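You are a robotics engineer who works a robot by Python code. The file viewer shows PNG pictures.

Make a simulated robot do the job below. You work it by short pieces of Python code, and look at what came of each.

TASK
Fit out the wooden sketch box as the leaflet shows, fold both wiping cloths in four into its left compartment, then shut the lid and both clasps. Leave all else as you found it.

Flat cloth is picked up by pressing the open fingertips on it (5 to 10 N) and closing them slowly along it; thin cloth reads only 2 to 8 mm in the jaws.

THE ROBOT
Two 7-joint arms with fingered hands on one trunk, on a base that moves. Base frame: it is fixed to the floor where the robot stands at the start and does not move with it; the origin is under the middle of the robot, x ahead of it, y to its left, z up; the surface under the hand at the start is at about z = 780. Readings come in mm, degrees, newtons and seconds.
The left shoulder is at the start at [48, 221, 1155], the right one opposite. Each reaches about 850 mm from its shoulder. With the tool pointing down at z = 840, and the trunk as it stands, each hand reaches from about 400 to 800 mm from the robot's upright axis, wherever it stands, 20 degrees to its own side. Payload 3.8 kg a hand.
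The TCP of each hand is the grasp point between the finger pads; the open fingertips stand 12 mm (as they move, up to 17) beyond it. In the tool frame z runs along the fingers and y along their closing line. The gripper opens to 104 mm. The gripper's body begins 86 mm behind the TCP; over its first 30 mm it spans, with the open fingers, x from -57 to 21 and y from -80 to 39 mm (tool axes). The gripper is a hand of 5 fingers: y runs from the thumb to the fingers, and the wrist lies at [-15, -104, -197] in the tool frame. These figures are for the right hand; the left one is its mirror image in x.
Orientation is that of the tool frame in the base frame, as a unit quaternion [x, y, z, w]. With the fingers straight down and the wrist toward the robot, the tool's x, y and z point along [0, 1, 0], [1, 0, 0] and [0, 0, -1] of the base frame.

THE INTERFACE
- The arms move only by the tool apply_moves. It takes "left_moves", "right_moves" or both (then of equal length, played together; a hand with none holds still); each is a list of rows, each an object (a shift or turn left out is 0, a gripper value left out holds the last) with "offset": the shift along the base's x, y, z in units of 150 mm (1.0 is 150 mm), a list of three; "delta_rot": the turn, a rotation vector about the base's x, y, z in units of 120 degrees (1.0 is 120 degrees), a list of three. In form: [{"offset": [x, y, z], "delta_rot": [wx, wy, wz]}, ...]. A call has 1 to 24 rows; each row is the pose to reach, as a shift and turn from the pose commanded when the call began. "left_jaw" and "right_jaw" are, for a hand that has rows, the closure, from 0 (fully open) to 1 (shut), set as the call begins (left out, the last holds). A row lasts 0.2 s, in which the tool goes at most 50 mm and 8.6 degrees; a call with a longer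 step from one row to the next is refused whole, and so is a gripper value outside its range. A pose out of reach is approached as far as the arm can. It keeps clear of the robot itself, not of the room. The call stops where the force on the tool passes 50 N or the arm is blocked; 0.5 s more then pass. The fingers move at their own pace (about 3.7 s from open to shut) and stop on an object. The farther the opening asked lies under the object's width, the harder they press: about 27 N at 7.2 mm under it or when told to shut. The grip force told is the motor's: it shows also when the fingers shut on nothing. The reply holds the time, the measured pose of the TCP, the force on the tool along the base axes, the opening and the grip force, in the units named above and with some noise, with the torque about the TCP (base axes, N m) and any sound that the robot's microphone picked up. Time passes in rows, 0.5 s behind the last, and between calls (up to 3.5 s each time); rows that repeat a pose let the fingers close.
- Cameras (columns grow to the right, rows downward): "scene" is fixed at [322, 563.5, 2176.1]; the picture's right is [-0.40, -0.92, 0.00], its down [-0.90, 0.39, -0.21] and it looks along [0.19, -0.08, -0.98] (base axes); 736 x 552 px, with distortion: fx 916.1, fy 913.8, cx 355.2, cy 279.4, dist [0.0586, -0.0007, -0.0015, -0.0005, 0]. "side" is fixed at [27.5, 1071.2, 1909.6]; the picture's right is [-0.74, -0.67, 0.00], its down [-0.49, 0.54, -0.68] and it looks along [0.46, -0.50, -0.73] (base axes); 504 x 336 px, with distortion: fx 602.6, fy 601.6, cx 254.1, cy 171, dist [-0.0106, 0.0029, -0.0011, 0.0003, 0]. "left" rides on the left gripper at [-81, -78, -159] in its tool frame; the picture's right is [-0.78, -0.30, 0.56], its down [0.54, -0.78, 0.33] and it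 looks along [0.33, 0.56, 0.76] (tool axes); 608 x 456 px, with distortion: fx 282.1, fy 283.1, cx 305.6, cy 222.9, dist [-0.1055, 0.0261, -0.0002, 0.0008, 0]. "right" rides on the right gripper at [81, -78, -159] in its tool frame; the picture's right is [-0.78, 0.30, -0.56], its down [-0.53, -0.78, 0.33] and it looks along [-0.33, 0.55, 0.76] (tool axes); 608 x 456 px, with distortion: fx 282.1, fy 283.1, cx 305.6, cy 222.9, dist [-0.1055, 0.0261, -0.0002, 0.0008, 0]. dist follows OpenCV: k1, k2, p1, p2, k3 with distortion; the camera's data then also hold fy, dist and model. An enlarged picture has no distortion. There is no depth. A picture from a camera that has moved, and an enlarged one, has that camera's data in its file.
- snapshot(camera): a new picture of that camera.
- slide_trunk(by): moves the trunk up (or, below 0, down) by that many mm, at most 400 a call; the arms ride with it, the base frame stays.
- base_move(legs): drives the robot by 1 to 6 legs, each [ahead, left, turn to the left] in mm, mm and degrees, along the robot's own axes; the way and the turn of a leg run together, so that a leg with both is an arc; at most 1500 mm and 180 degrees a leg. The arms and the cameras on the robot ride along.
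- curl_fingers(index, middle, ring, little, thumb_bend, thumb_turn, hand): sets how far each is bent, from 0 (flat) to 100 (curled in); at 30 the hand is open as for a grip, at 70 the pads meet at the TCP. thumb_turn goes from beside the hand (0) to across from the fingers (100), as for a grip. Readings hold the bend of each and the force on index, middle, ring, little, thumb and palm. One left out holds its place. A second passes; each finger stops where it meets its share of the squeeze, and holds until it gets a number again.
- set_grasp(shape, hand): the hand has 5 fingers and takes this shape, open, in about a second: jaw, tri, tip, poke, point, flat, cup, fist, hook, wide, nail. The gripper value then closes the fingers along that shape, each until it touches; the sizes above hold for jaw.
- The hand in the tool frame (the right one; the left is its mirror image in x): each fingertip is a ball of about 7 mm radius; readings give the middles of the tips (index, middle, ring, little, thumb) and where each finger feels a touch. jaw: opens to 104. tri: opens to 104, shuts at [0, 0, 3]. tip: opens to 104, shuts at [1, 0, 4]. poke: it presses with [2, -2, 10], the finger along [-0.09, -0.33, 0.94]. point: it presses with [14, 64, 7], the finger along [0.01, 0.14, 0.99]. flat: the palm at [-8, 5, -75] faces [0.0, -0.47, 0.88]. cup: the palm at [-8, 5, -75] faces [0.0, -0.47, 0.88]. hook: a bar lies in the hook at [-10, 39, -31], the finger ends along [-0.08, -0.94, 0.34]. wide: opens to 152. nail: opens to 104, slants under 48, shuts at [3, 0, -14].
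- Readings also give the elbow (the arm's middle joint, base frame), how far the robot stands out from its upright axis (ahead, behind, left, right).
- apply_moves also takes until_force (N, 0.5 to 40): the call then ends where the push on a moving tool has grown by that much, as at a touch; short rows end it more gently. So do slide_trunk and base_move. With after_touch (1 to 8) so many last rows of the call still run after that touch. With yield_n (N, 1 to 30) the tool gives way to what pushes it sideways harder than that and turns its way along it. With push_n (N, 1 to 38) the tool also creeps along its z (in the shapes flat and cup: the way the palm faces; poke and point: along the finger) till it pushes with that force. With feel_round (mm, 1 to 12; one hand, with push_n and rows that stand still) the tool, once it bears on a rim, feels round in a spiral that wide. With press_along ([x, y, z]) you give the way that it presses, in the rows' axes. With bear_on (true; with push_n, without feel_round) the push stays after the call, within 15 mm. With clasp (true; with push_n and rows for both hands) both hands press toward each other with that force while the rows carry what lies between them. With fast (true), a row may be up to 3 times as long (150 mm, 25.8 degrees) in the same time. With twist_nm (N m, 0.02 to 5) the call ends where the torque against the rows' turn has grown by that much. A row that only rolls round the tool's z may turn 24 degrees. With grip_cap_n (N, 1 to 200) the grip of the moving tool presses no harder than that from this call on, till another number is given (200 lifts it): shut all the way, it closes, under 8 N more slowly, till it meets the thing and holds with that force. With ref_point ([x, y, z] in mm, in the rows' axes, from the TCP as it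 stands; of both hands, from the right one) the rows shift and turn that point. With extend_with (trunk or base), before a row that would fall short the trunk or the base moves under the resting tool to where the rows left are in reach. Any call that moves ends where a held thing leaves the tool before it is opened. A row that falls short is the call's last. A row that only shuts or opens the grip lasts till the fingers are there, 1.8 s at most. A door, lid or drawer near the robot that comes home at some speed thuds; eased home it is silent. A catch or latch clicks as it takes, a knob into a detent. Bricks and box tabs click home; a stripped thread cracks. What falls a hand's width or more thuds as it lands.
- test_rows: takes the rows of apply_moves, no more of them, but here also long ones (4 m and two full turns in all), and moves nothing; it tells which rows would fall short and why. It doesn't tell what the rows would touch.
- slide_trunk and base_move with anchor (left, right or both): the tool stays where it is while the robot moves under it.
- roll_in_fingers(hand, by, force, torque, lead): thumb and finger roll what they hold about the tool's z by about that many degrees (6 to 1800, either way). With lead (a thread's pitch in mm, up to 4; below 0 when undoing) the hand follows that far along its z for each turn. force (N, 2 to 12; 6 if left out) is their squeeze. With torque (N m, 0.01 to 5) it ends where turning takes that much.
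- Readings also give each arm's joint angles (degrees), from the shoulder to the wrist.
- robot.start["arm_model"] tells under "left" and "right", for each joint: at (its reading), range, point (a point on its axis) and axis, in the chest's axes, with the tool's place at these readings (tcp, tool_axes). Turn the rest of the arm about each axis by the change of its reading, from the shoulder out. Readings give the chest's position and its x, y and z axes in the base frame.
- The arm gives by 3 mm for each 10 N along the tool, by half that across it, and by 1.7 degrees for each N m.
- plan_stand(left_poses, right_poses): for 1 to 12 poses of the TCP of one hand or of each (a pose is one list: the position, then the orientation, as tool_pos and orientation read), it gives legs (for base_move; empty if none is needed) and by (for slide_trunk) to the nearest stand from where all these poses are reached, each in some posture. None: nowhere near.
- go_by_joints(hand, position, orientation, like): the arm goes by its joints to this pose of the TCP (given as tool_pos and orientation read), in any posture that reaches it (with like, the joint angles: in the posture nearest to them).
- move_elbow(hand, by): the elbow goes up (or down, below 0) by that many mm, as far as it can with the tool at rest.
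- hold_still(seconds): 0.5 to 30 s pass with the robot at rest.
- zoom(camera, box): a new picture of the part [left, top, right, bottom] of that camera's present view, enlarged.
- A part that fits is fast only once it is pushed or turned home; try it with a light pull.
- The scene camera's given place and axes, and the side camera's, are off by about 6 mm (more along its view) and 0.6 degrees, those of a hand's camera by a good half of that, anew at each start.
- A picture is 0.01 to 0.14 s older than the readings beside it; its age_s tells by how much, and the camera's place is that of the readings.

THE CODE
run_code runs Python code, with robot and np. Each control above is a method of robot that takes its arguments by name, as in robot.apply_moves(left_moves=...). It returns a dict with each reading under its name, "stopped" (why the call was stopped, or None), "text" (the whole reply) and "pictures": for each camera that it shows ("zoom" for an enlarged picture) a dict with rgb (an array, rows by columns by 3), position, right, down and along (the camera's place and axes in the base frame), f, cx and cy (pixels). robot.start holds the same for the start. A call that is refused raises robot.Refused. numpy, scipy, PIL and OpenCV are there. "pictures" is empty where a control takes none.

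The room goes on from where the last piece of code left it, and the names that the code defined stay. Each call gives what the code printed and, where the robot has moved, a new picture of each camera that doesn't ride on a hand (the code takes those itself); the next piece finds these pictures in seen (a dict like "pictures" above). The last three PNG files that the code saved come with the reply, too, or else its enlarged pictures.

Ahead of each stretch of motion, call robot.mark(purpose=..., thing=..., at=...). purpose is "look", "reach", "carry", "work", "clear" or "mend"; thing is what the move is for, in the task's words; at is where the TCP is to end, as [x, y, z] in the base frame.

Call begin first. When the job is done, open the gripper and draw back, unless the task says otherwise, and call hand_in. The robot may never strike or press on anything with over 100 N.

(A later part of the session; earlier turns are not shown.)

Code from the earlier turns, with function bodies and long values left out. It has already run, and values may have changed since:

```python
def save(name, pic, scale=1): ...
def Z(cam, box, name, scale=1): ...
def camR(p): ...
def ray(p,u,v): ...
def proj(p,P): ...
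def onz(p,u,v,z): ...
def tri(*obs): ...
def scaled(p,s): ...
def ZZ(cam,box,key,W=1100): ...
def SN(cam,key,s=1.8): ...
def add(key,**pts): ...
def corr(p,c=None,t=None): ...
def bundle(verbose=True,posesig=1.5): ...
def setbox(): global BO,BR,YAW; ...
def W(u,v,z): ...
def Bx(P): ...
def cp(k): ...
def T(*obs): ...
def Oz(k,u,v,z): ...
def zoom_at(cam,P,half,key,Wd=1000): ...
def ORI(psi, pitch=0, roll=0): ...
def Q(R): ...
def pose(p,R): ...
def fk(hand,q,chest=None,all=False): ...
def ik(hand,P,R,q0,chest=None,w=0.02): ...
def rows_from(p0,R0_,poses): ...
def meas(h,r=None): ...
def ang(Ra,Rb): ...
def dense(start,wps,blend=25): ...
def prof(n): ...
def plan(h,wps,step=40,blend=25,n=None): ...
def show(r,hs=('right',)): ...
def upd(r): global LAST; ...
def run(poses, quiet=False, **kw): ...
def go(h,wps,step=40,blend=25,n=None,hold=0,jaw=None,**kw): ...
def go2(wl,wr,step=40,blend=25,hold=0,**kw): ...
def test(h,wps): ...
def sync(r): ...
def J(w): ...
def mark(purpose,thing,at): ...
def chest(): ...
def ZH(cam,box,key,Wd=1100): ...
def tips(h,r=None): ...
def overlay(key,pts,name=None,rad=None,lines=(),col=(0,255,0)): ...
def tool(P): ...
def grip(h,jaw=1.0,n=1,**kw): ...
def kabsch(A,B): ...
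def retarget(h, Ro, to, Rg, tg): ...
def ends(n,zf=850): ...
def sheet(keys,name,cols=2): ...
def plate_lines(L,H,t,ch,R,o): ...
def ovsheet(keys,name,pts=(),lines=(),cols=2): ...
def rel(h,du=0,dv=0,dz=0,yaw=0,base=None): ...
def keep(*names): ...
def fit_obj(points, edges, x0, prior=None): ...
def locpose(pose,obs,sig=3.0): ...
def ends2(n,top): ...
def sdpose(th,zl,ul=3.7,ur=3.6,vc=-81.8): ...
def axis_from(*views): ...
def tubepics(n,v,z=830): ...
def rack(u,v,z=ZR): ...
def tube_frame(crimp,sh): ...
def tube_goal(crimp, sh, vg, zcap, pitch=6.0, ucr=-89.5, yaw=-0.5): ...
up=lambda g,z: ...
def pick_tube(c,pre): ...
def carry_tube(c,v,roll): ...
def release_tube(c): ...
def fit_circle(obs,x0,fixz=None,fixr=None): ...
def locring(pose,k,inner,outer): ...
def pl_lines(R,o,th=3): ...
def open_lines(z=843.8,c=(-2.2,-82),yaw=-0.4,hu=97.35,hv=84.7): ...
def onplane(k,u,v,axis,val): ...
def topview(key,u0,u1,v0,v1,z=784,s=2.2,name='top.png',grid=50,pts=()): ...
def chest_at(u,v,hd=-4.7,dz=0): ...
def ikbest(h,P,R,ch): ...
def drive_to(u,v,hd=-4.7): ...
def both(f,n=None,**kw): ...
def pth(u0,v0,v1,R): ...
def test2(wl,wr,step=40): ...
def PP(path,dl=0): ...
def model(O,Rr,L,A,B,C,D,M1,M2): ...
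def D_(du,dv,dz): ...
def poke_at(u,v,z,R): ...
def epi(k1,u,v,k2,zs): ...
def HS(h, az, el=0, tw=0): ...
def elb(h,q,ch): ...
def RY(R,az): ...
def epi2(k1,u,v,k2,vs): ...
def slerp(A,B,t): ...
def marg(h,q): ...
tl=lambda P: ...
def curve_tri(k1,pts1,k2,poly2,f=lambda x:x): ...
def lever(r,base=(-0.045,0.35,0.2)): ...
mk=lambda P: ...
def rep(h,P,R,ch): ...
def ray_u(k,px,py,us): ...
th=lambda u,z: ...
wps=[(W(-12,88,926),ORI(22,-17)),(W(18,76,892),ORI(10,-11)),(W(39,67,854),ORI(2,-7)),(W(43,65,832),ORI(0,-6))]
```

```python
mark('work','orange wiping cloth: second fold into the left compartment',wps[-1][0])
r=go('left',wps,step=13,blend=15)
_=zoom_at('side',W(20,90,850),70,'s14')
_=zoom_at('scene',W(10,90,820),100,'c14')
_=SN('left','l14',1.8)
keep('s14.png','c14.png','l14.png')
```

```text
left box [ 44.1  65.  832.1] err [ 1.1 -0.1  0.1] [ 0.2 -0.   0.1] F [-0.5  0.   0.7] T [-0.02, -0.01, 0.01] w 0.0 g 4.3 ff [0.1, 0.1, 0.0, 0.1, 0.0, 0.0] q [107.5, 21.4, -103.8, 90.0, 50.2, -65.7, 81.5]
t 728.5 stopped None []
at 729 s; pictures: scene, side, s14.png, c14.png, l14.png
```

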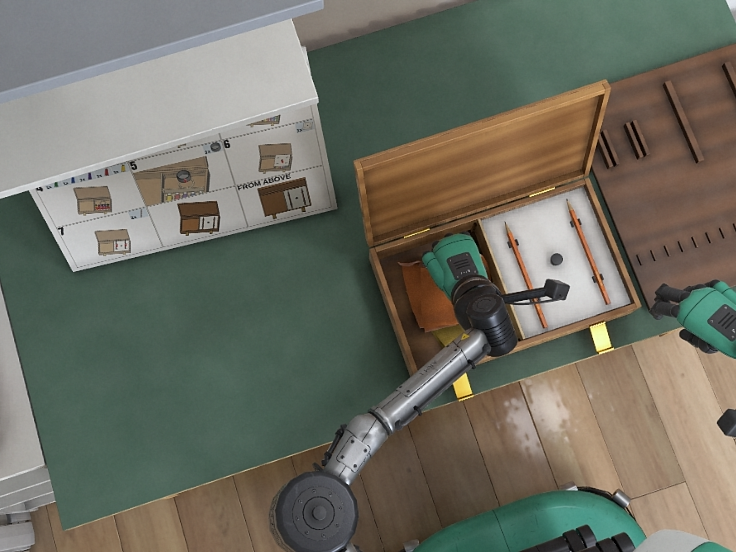

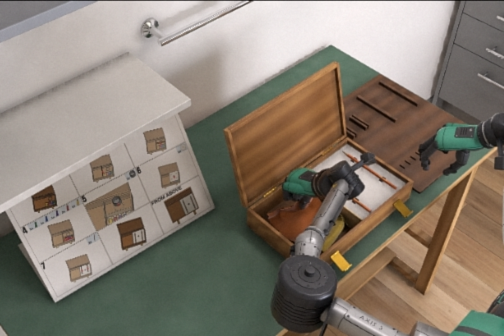

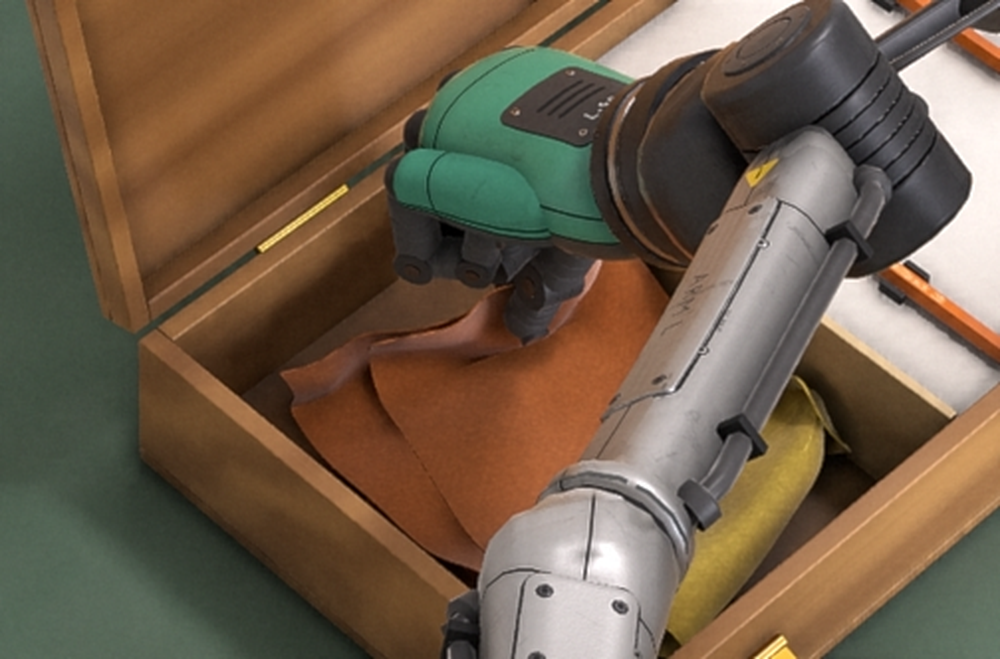

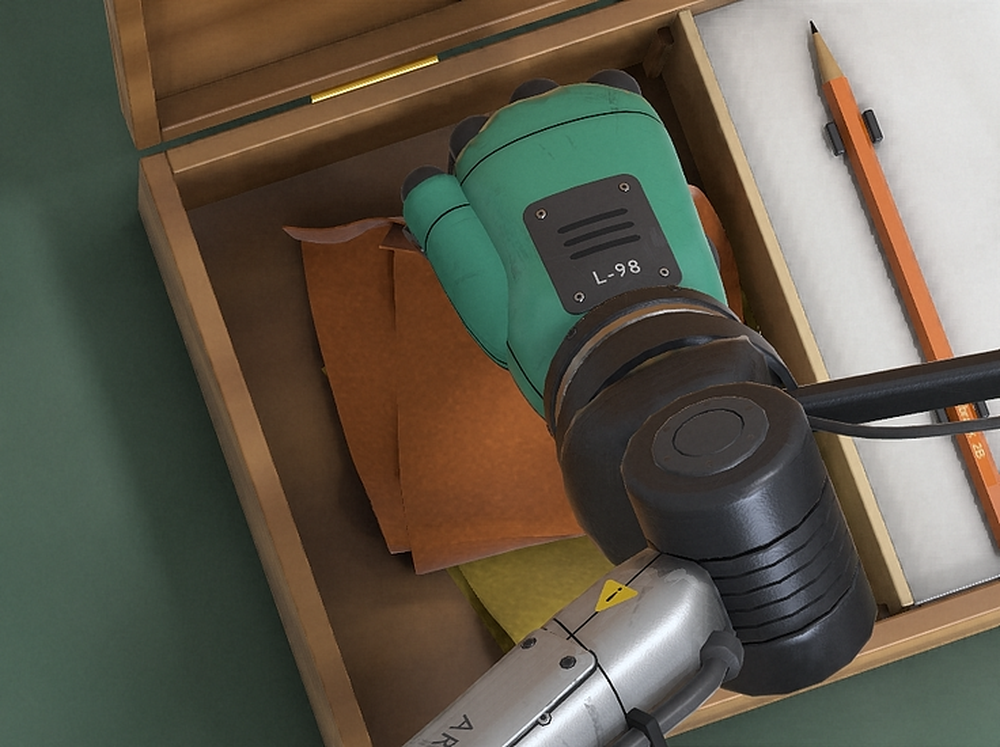

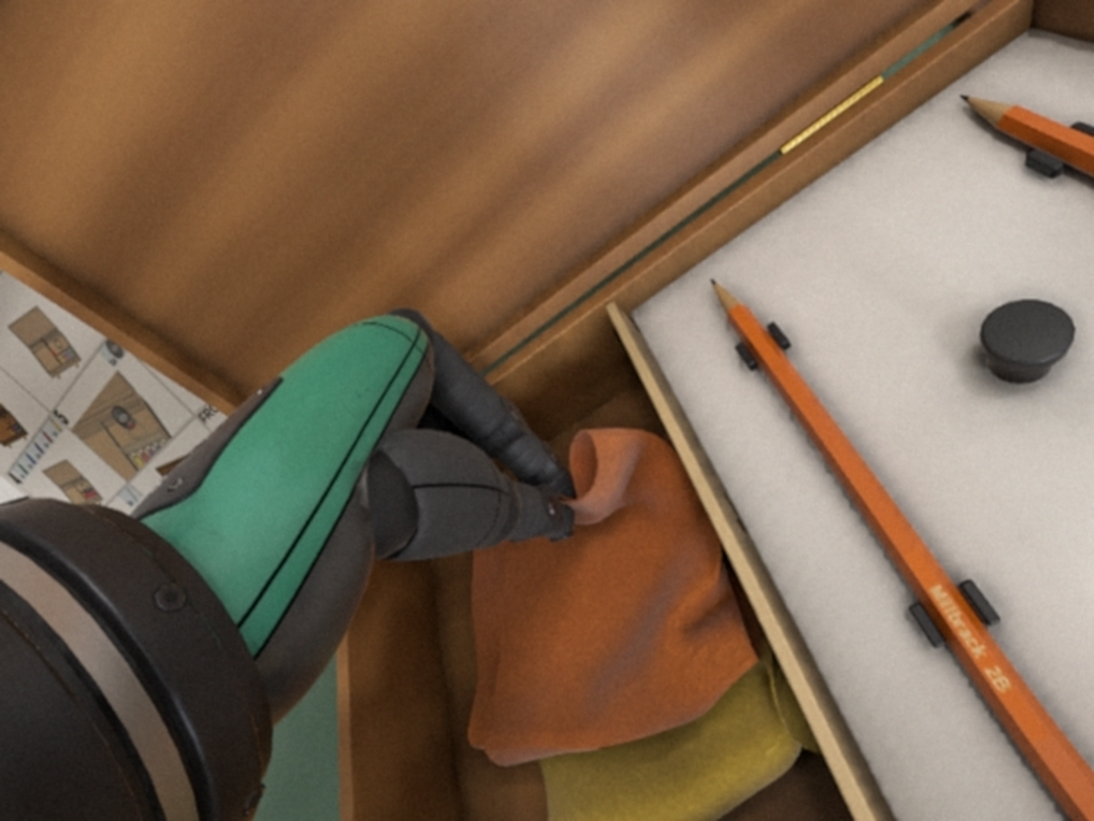

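```python
print('outer corner',T(('s14',281,372),('c14',283,228)))
print('inner corner',T(('s14',370,346),('c14',380,247)))
print('fold',Oz('c14',417,573,820),Oz('c14',392,553,815),Oz('l14',755,660,820),Oz('l14',500,763,820))
_=topview('c14',-110,110,-10,180,z=812,s=4,name='top.png',grid=25,pts=[(62,131),(58,18)])
keep('top.png')
```

```text
outer corner (array([ 73.7, 138.9, 824.5]), [0.1, 0.1])
inner corner (array([ 57.3, 114.1, 831.6]), [0.1, 0.1])
fold [-38.6 135.7 820. ] [-29.8 140.2 815. ] [-32.7  20.7 820. ] [-35.5 119.5 820. ]
at 729 s; pictures: top.png
```

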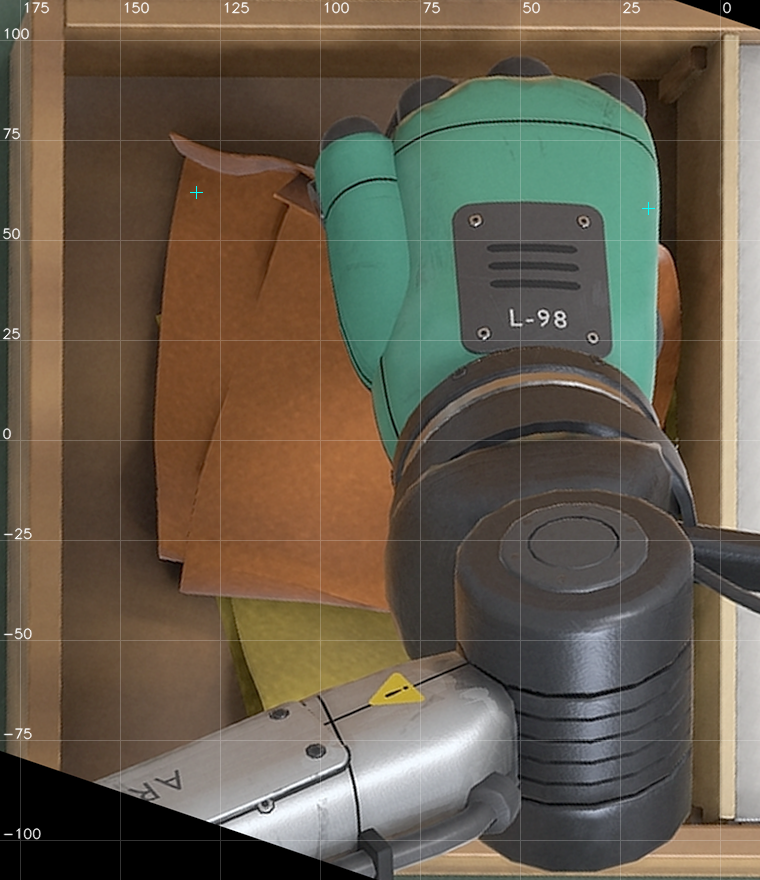

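```python
for z in (810,818,825): print(z,Oz('l14',655,432,z),Oz('l14',625,428,z))
print('top crease',Oz('l14',580,432,838),Oz('l14',640,440,835))
_=ZH('left',[290,200,440,320],'l14_z',1100)
_=zoom_at('side',W(60,110,810),30,'s14z')
keep('l14_z.png','s14z.png')
print(proj(cp('s14z'),W(62,131,788)),proj(cp('l14_z'),W(52.4,20.6,824.9)))
```

```text
810 [ 57.2  22.8 810. ] [ 66.5  33.8 810. ]
818 [ 52.1  20.8 818. ] [ 61.   31.3 818. ]
825 [ 47.7  19.1 825. ] [ 56.2  29.2 825. ]
top crease [ 56.3  42.  838. ] [ 41.7  22.7 835. ]
[394.  499.7] [499.7 238.5]
at 729 s; pictures: l14_z.png, s14z.png
```

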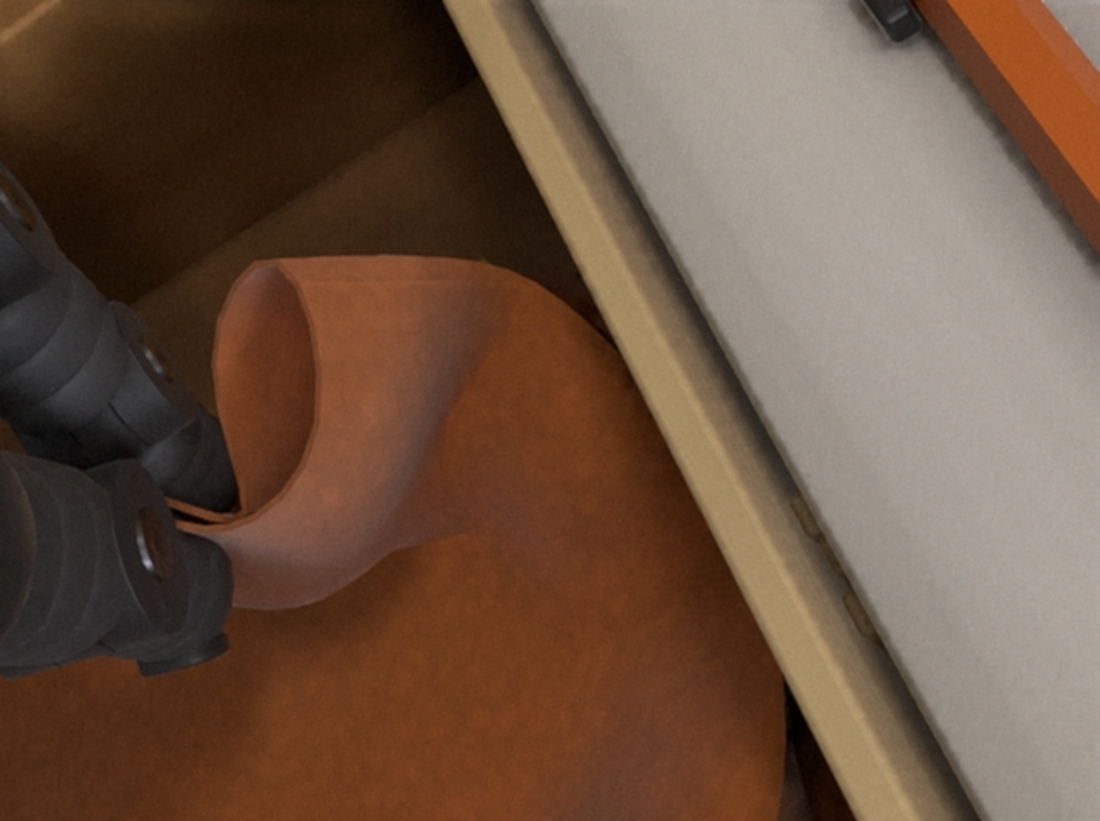

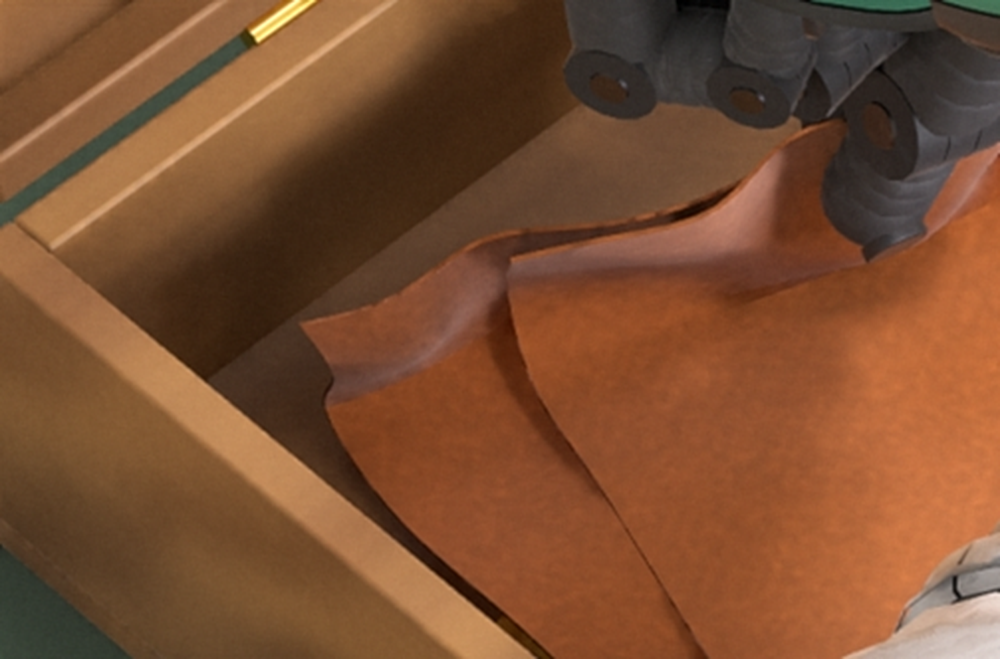

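```python
wps=[(W(37,66,843),ORI(0,-4)),(W(24,67,842),ORI(0,-1)),(W(21,67,833),ORI(0,0))]
mark('work','orange wiping cloth: line up the ends of the second fold',wps[-1][0])
r=go('left',wps,step=9,blend=8)
_=zoom_at('side',W(20,90,850),70,'s15')
_=zoom_at('scene',W(10,90,820),100,'c15')
_=SN('left','l15',1.8)
keep('s15.png','c15.png','l15.png')
```

```text
left box [ 21.3  65.7 832.4] err [ 0.2 -1.4 -0.6] [-0.1 -0.1  0.1] F [-0.6  0.4  0.7] T [-0.08, -0.03, -0.02] w 0.0 g 4.7 ff [0.0, 0.0, 0.0, 0.0, 0.0, 0.0] q [107.5, 22.5, -101.7, 91.3, 56.8, -68.3, 78.1]
t 730.9 stopped None []
at 731 s; pictures: scene, side, s15.png, c15.png, l15.png
```

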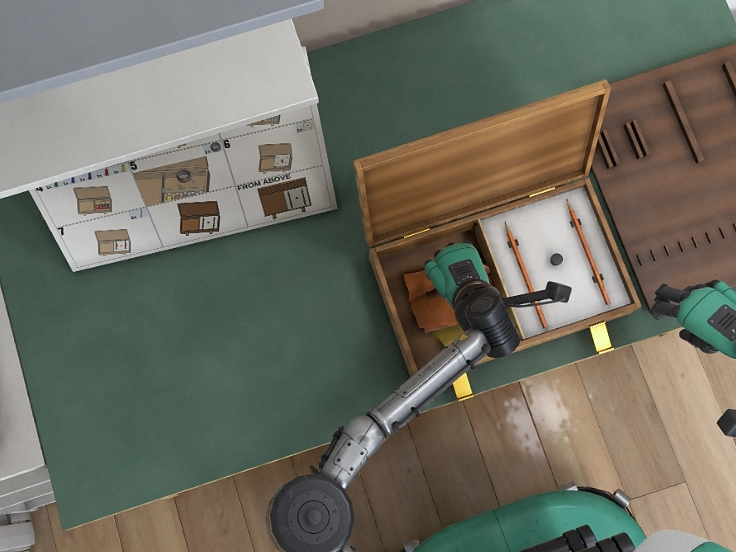

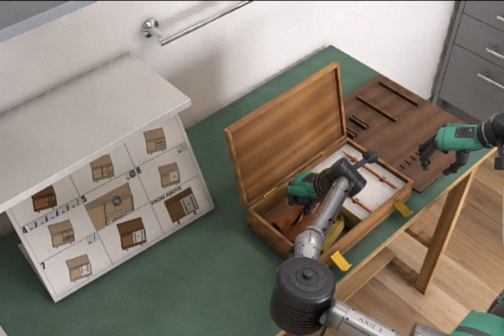

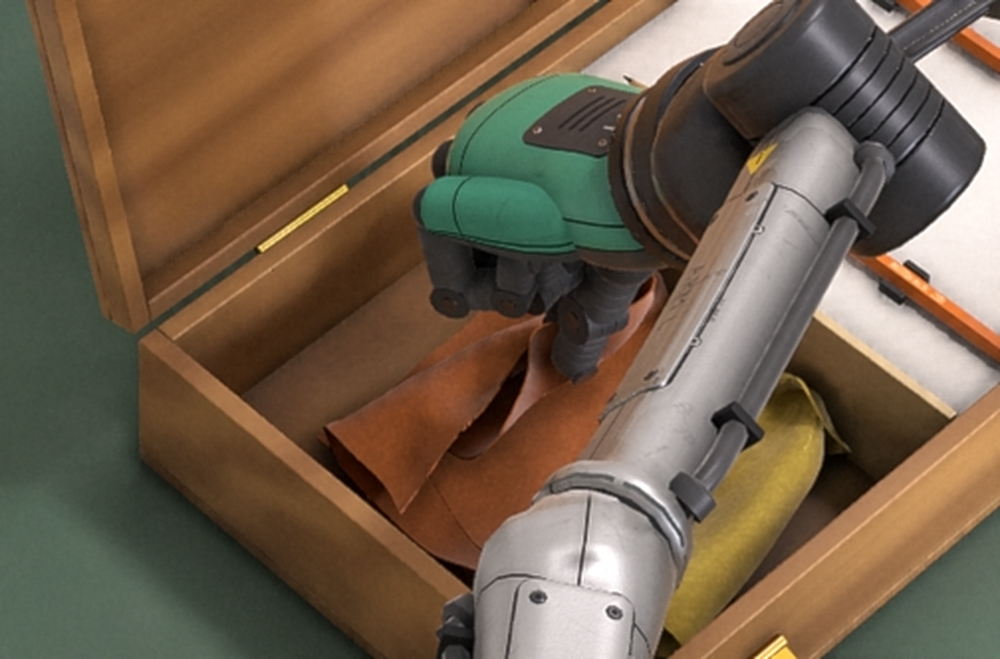

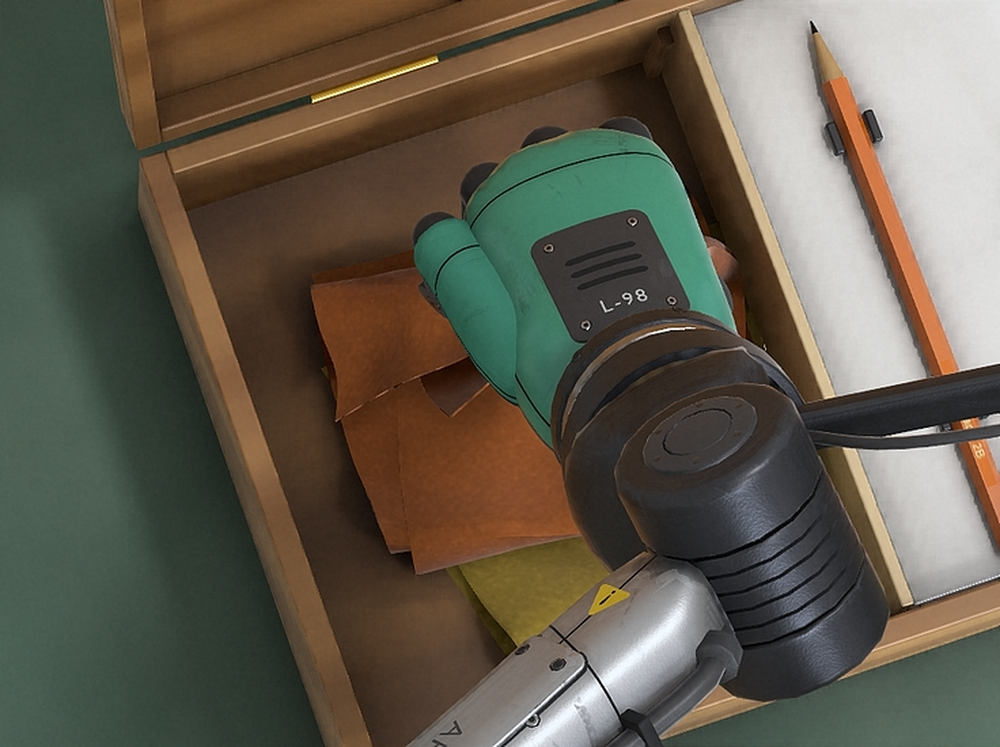

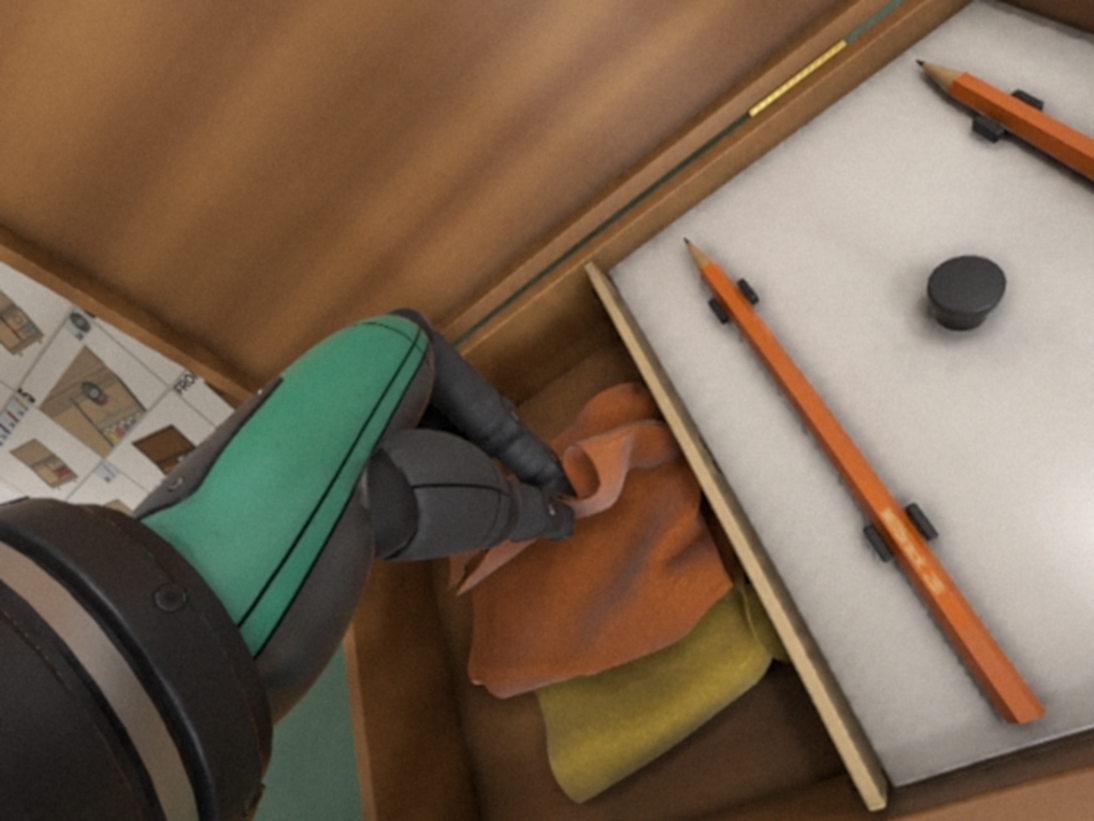

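```python
a=T(('c15',337,420),('s15',402,512)); b=T(('c15',312,287),('s15',325,428)); print(a,b)
print('inner corner',T(('c15',450,416),('s15',470,457)))
print('lower end',T(('c15',314,277),('s15',320,436)))
f=Oz('c15',392,553,810); print(f, np.linalg.norm(b[0]-f), np.linalg.norm(a[0]-b[0]))
print('fold inner',T(('c15',417,573),('l15',500,697)), 'fold outer',T(('c15',392,553),('l15',470,678)))
print('fold right',Oz('l15',731,588,820))
print('yellow',Oz('l15',580,800,798),Oz('l15',770,665,798))
```

```text
(array([ 15.1, 141.1, 807. ]), [0.3, 0.3]) (array([ 57. , 134.6, 806.5]), [0.1, 0.1])
inner corner (array([  7.1, 112.1, 816.6]), [4.1, 4.1])
lower end (array([ 62. , 131.6, 795. ]), [0.1, 0.1])
[-29.1 139.6 810. ] 86.32779271991971 42.41897396918539
fold inner (array([-35.5, 133.8, 803.7]), [1.0, 1.0]) fold outer (array([-26.8, 139.8, 812.9]), [2.6, 2.6])
fold right [-33.6  20.9 820. ]
yellow [-78.8 112.7 798. ] [-58.1  25.1 798. ]
at 731 s; pictures: none, as the robot has not moved
```

```python
wps=[(W(24,68,866),ORI(4,-4)),(W(4,78,912),ORI(14,-10)),(W(-26,88,942),ORI(24,-15)),(W(-56,95,953),ORI(30,-18)),(W(-65,96,940),ORI(30,-20)),(W(-56,94,919),ORI(28,-20))]
test('left',wps)
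```

```text
every row is in reach
left fingertips at the last pose, as now bent (base frame): [[467.0, 357.0, 916.0], [437.0, 366.0, 969.0], [427.0, 380.0, 973.0], [420.0, 390.0, 976.0], [455.0, 359.0, 912.0]]
at 731 s; pictures: scene, side
```

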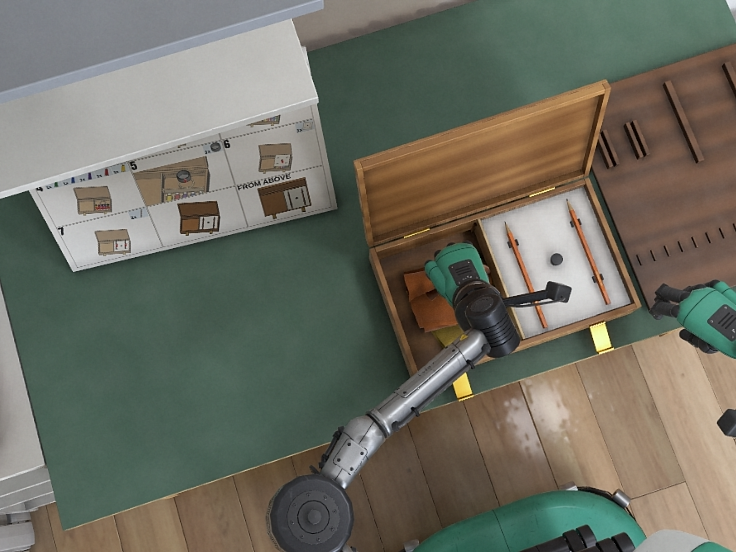

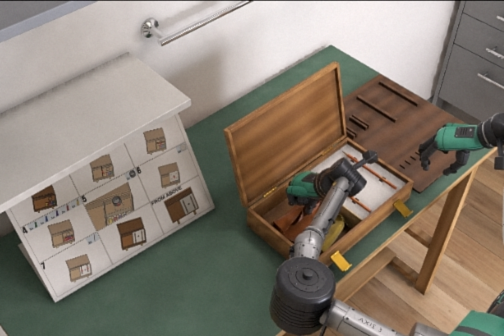

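```python
mark('mend','orange wiping cloth: move the second fold to the middle',wps[-1][0])
r=go('left',wps,step=15,blend=12)
_=zoom_at('side',W(0,90,850),80,'s16')
_=zoom_at('scene',W(0,90,820),110,'c16')
_=SN('left','l16',1.8)
keep('s16.png','c16.png','l16.png')
```

```text
left box [-55.7  92.4 918.2] err [ 0.2 -1.6 -0.8] [0.1 0.1 0.1] F [-0.9  0.3  0.4] T [-0.06, -0.03, -0.05] w 0.0 g 4.1 ff [0.1, 0.1, 0.1, 0.0, 0.0, 0.1] q [116.0, 24.7, -101.5, 117.5, 46.2, -100.3, 121.8]
t 735.3 stopped None []
at 736 s; pictures: scene, side, s16.png, c16.png, l16.png
```

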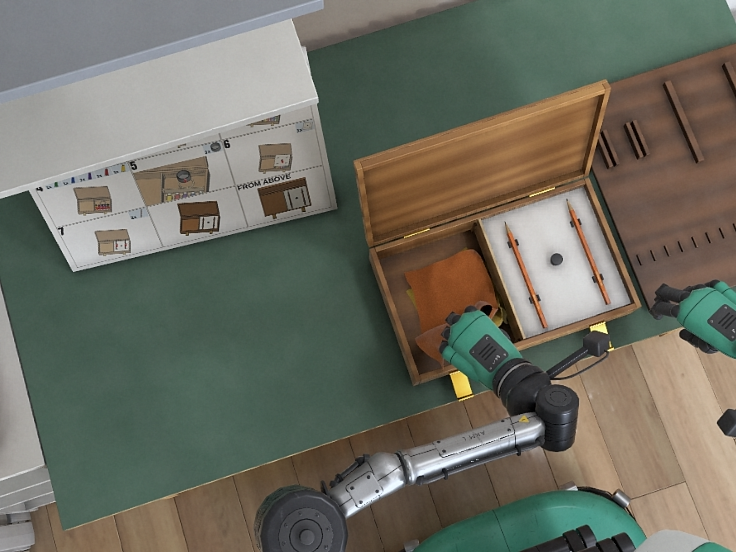

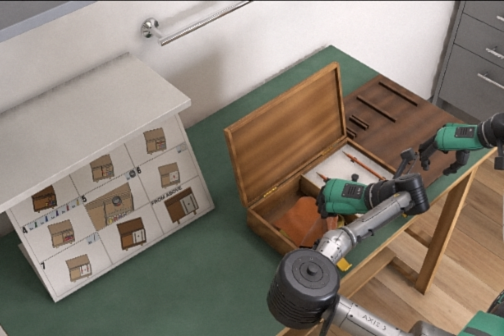

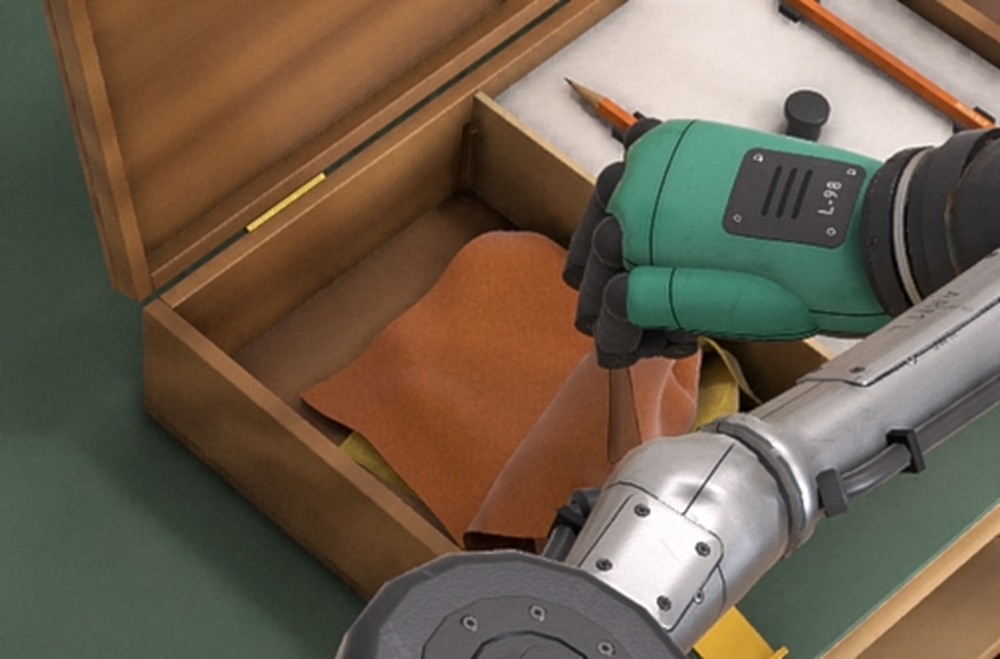

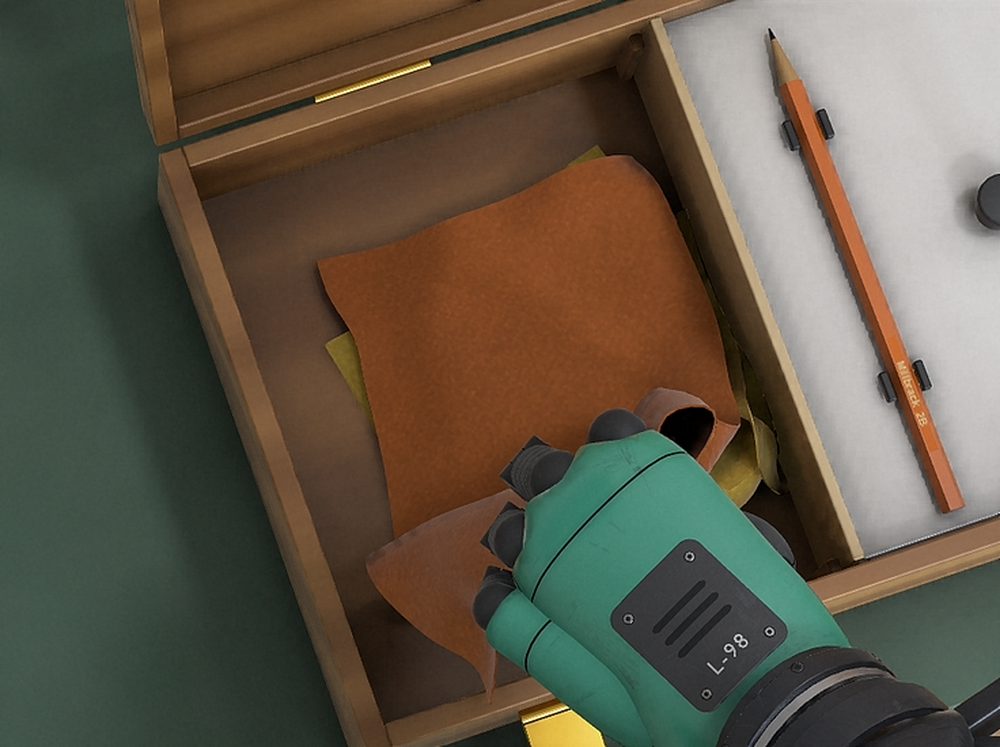

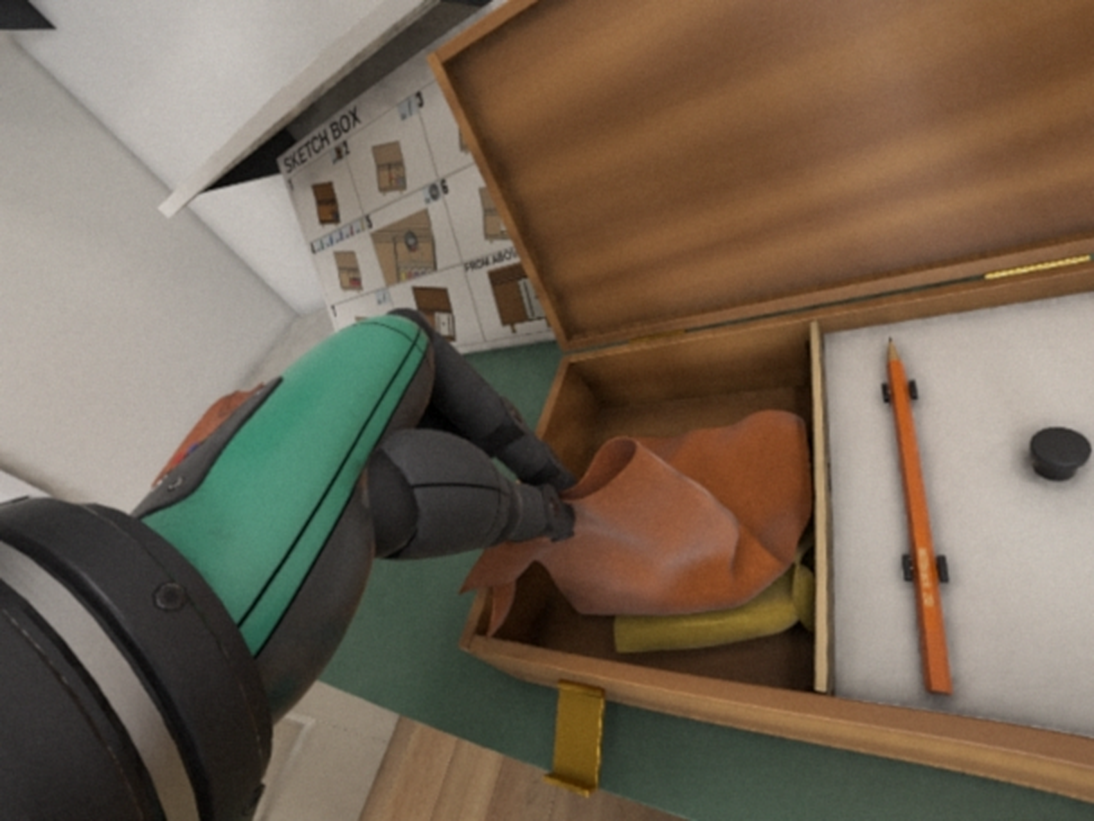

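```python
for p in [(583,613),(660,614),(740,603),(795,562)]: print(p,Oz('l16',*p,820),Oz('l16',*p,830))
print('kink',T(('l16',795,562),('c16',741,424)))
print('free corner',T(('s16',300,396),('c16',317,262)), 'crease end',T(('c16',632,157),('l16',800,415)))
print('bulge',T(('c16',367,563),('s16',465,538)))
print('flap',T(('c16',490,698),('l16',488,637)))
```

```text
(583, 613) [-69.3 124.1 820. ] [-72.2 118.1 830. ]
(660, 614) [-64.4  81.8 820. ] [-67.6  77.5 830. ]
(740, 603) [-55.   44.1 820. ] [-58.5  41.4 830. ]
(795, 562) [-33.4  20.9 820. ] [-37.9  19.2 830. ]
kink (array([-39.8,  20.7, 830. ]), [2.4, 2.4])
free corner (array([ 62.5, 131.4, 791.6]), [0.2, 0.2]) crease end (array([ 58.1,  21.3, 813.6]), [0.0, 0.0])
bulge (array([-44.8, 154.2, 828.3]), [0.4, 0.4])
flap (array([-102.5,  136.3,  872.7]), [0.8, 0.8])
at 736 s; pictures: none, as the robot has not moved
```

```python
wps=[(W(-32,86,911),ORI(21,-16)),(W(2,76,887),ORI(10,-10)),(W(28,68,858),ORI(2,-4)),(W(37,66,832),ORI(0,0))]
mark('work','orange wiping cloth: second fold into the left compartment',wps[-1][0])
r=go('left',wps,step=13,blend=15)
_=zoom_at('side',W(20,90,850),70,'s17')
_=zoom_at('scene',W(10,90,820),100,'c17')
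_=SN('left','l17',1.8)
keep('s17.png','c17.png','l17.png')
```

```text
left box [ 37.9  65.  831.6] err [ 0.8 -1.1 -0.4] [-0.2 -0.1 -0.1] F [-0.7  0.2  0.5] T [-0.06, -0.06, 0.0] w 0.0 g 4.3 ff [0.1, 0.0, 0.1, 0.0, 0.0, 0.0] q [108.0, 20.6, -103.1, 86.7, 58.6, -65.6, 76.1]
t 739.3 stopped None []
at 739 s; pictures: scene, side, s17.png, c17.png, l17.png
```

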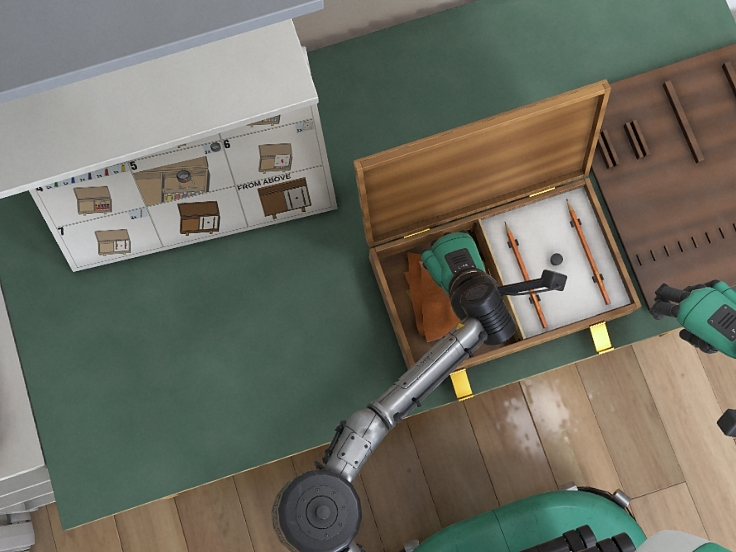

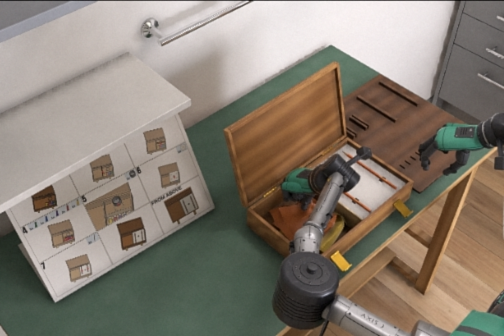

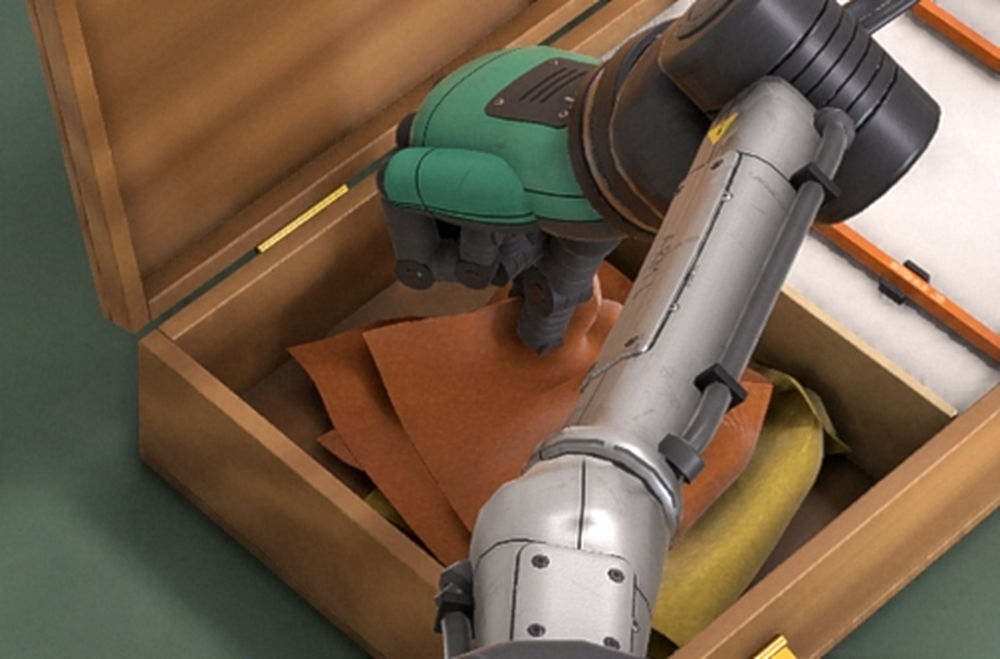

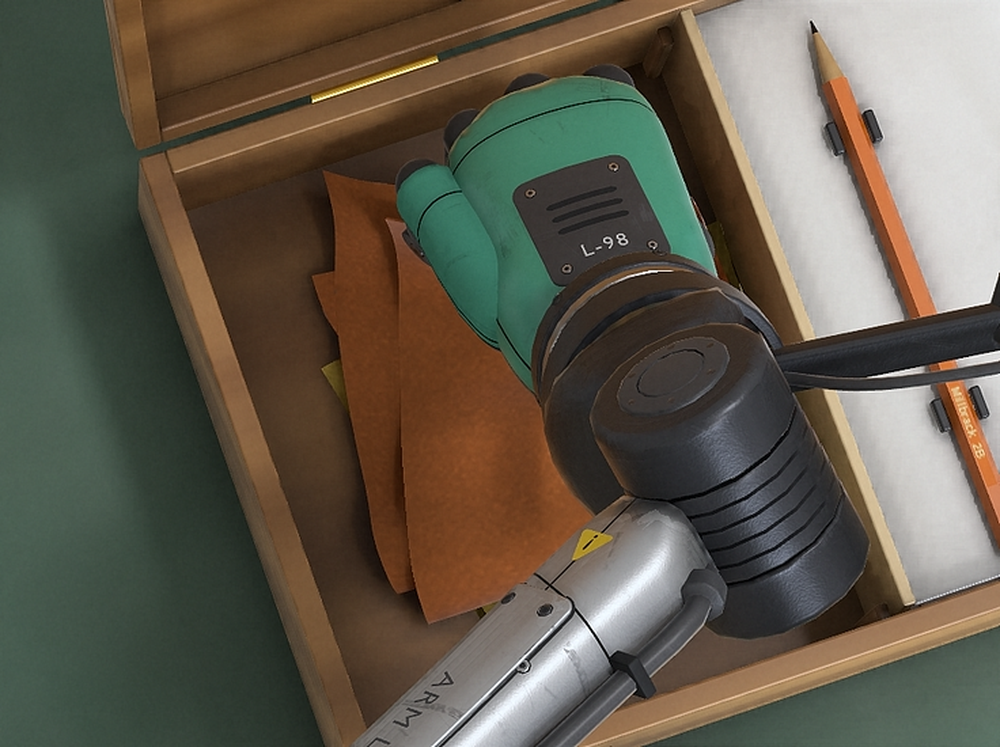

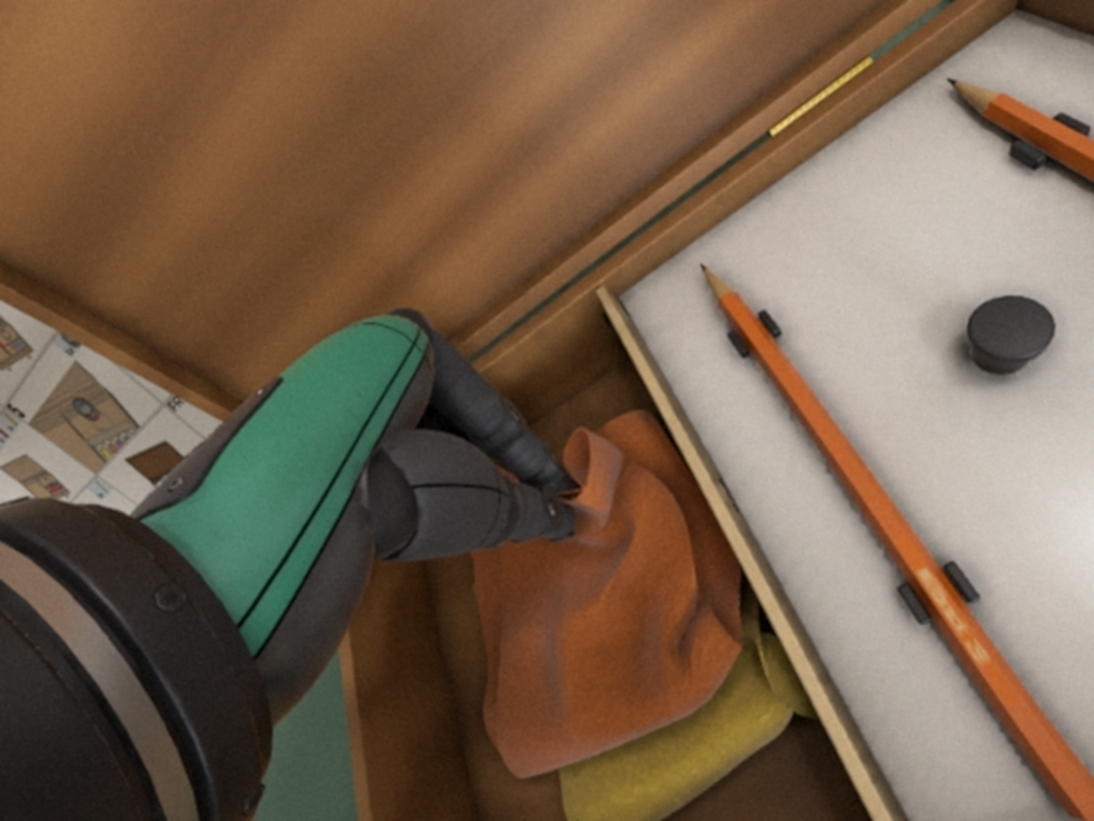

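```python
print('outer',T(('c17',323,170),('s17',288,348)))
print('inner',T(('c17',386,219),('s17',362,332)))
print('lower',T(('c17',313,276),('s17',318,438)))
print('fold outer',T(('c17',430,623),('l17',520,778)),'kink',Oz('l17',742,648,828))
print('top crease',Oz('l17',580,428,838),Oz('l17',690,540,828),Oz('l17',650,470,828))
_=topview('c17',-110,110,-10,180,z=812,s=4,name='top.png',grid=25,pts=[(62,131),(58,18)])
keep('top.png')
```

```text
outer (array([ 91. , 118.7, 804.7]), [0.3, 0.3])
inner (array([ 65.9, 108.8, 826.8]), [0.1, 0.1])
lower (array([ 62.8, 131.6, 793.2]), [0.1, 0.1])
fold outer (array([-50.2, 134.9, 798.7]), [1.4, 1.4]) kink [-34.8  22.6 828. ]
top crease [ 52.2  40.5 838. ] [  0.1  23.2 828. ] [ 28.2  25.6 828. ]
at 739 s; pictures: top.png
```

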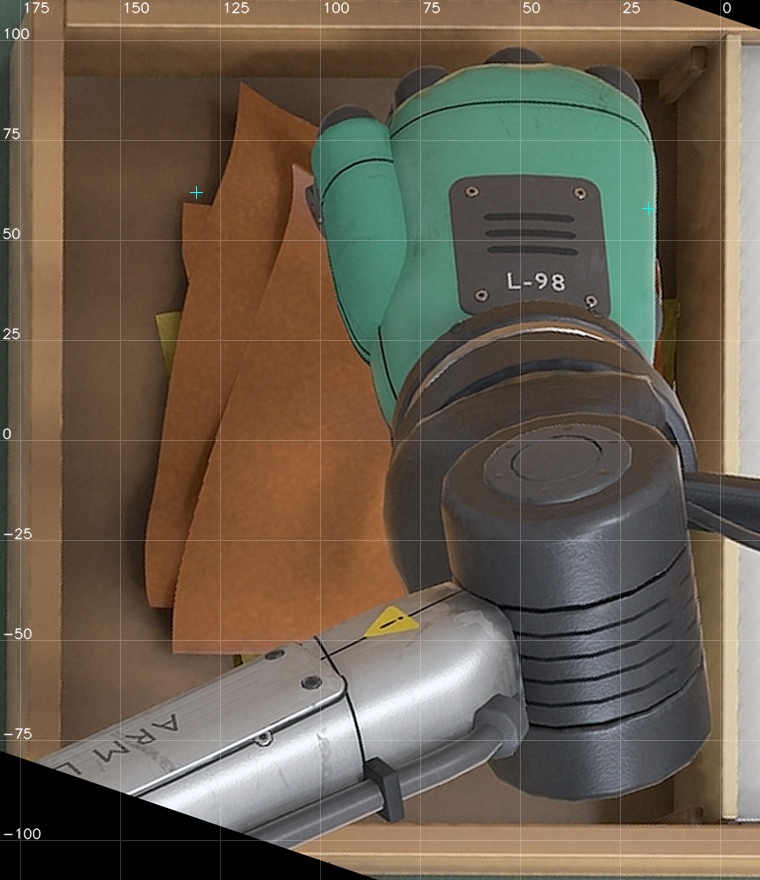

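```python
mark('clear','orange wiping cloth',W(30,66,930))
r=go('left',[(W(39,66,836),ORI(0,0))],n=2,hold=3,jaw=J(24))
_=SN('left','l18',1.8)
_=zoom_at('side',W(20,90,850),70,'s18')
keep('l18.png','s18.png')
```

```text
left box [ 39.8  65.1 835.4] err [ 0.7 -1.  -0.6] [-0.3 -0.1 -0.1] F [-0.6 -0.1  0.6] T [0.0, -0.03, 0.01] w 25.0 g 0.0 ff [0.1, 0.0, 0.0, 0.0, 0.1, 0.0] q [108.2, 20.5, -102.8, 86.4, 58.9, -65.7, 75.5]
t 740.4 stopped None []
at 740 s; pictures: scene, side, l18.png, s18.png
```

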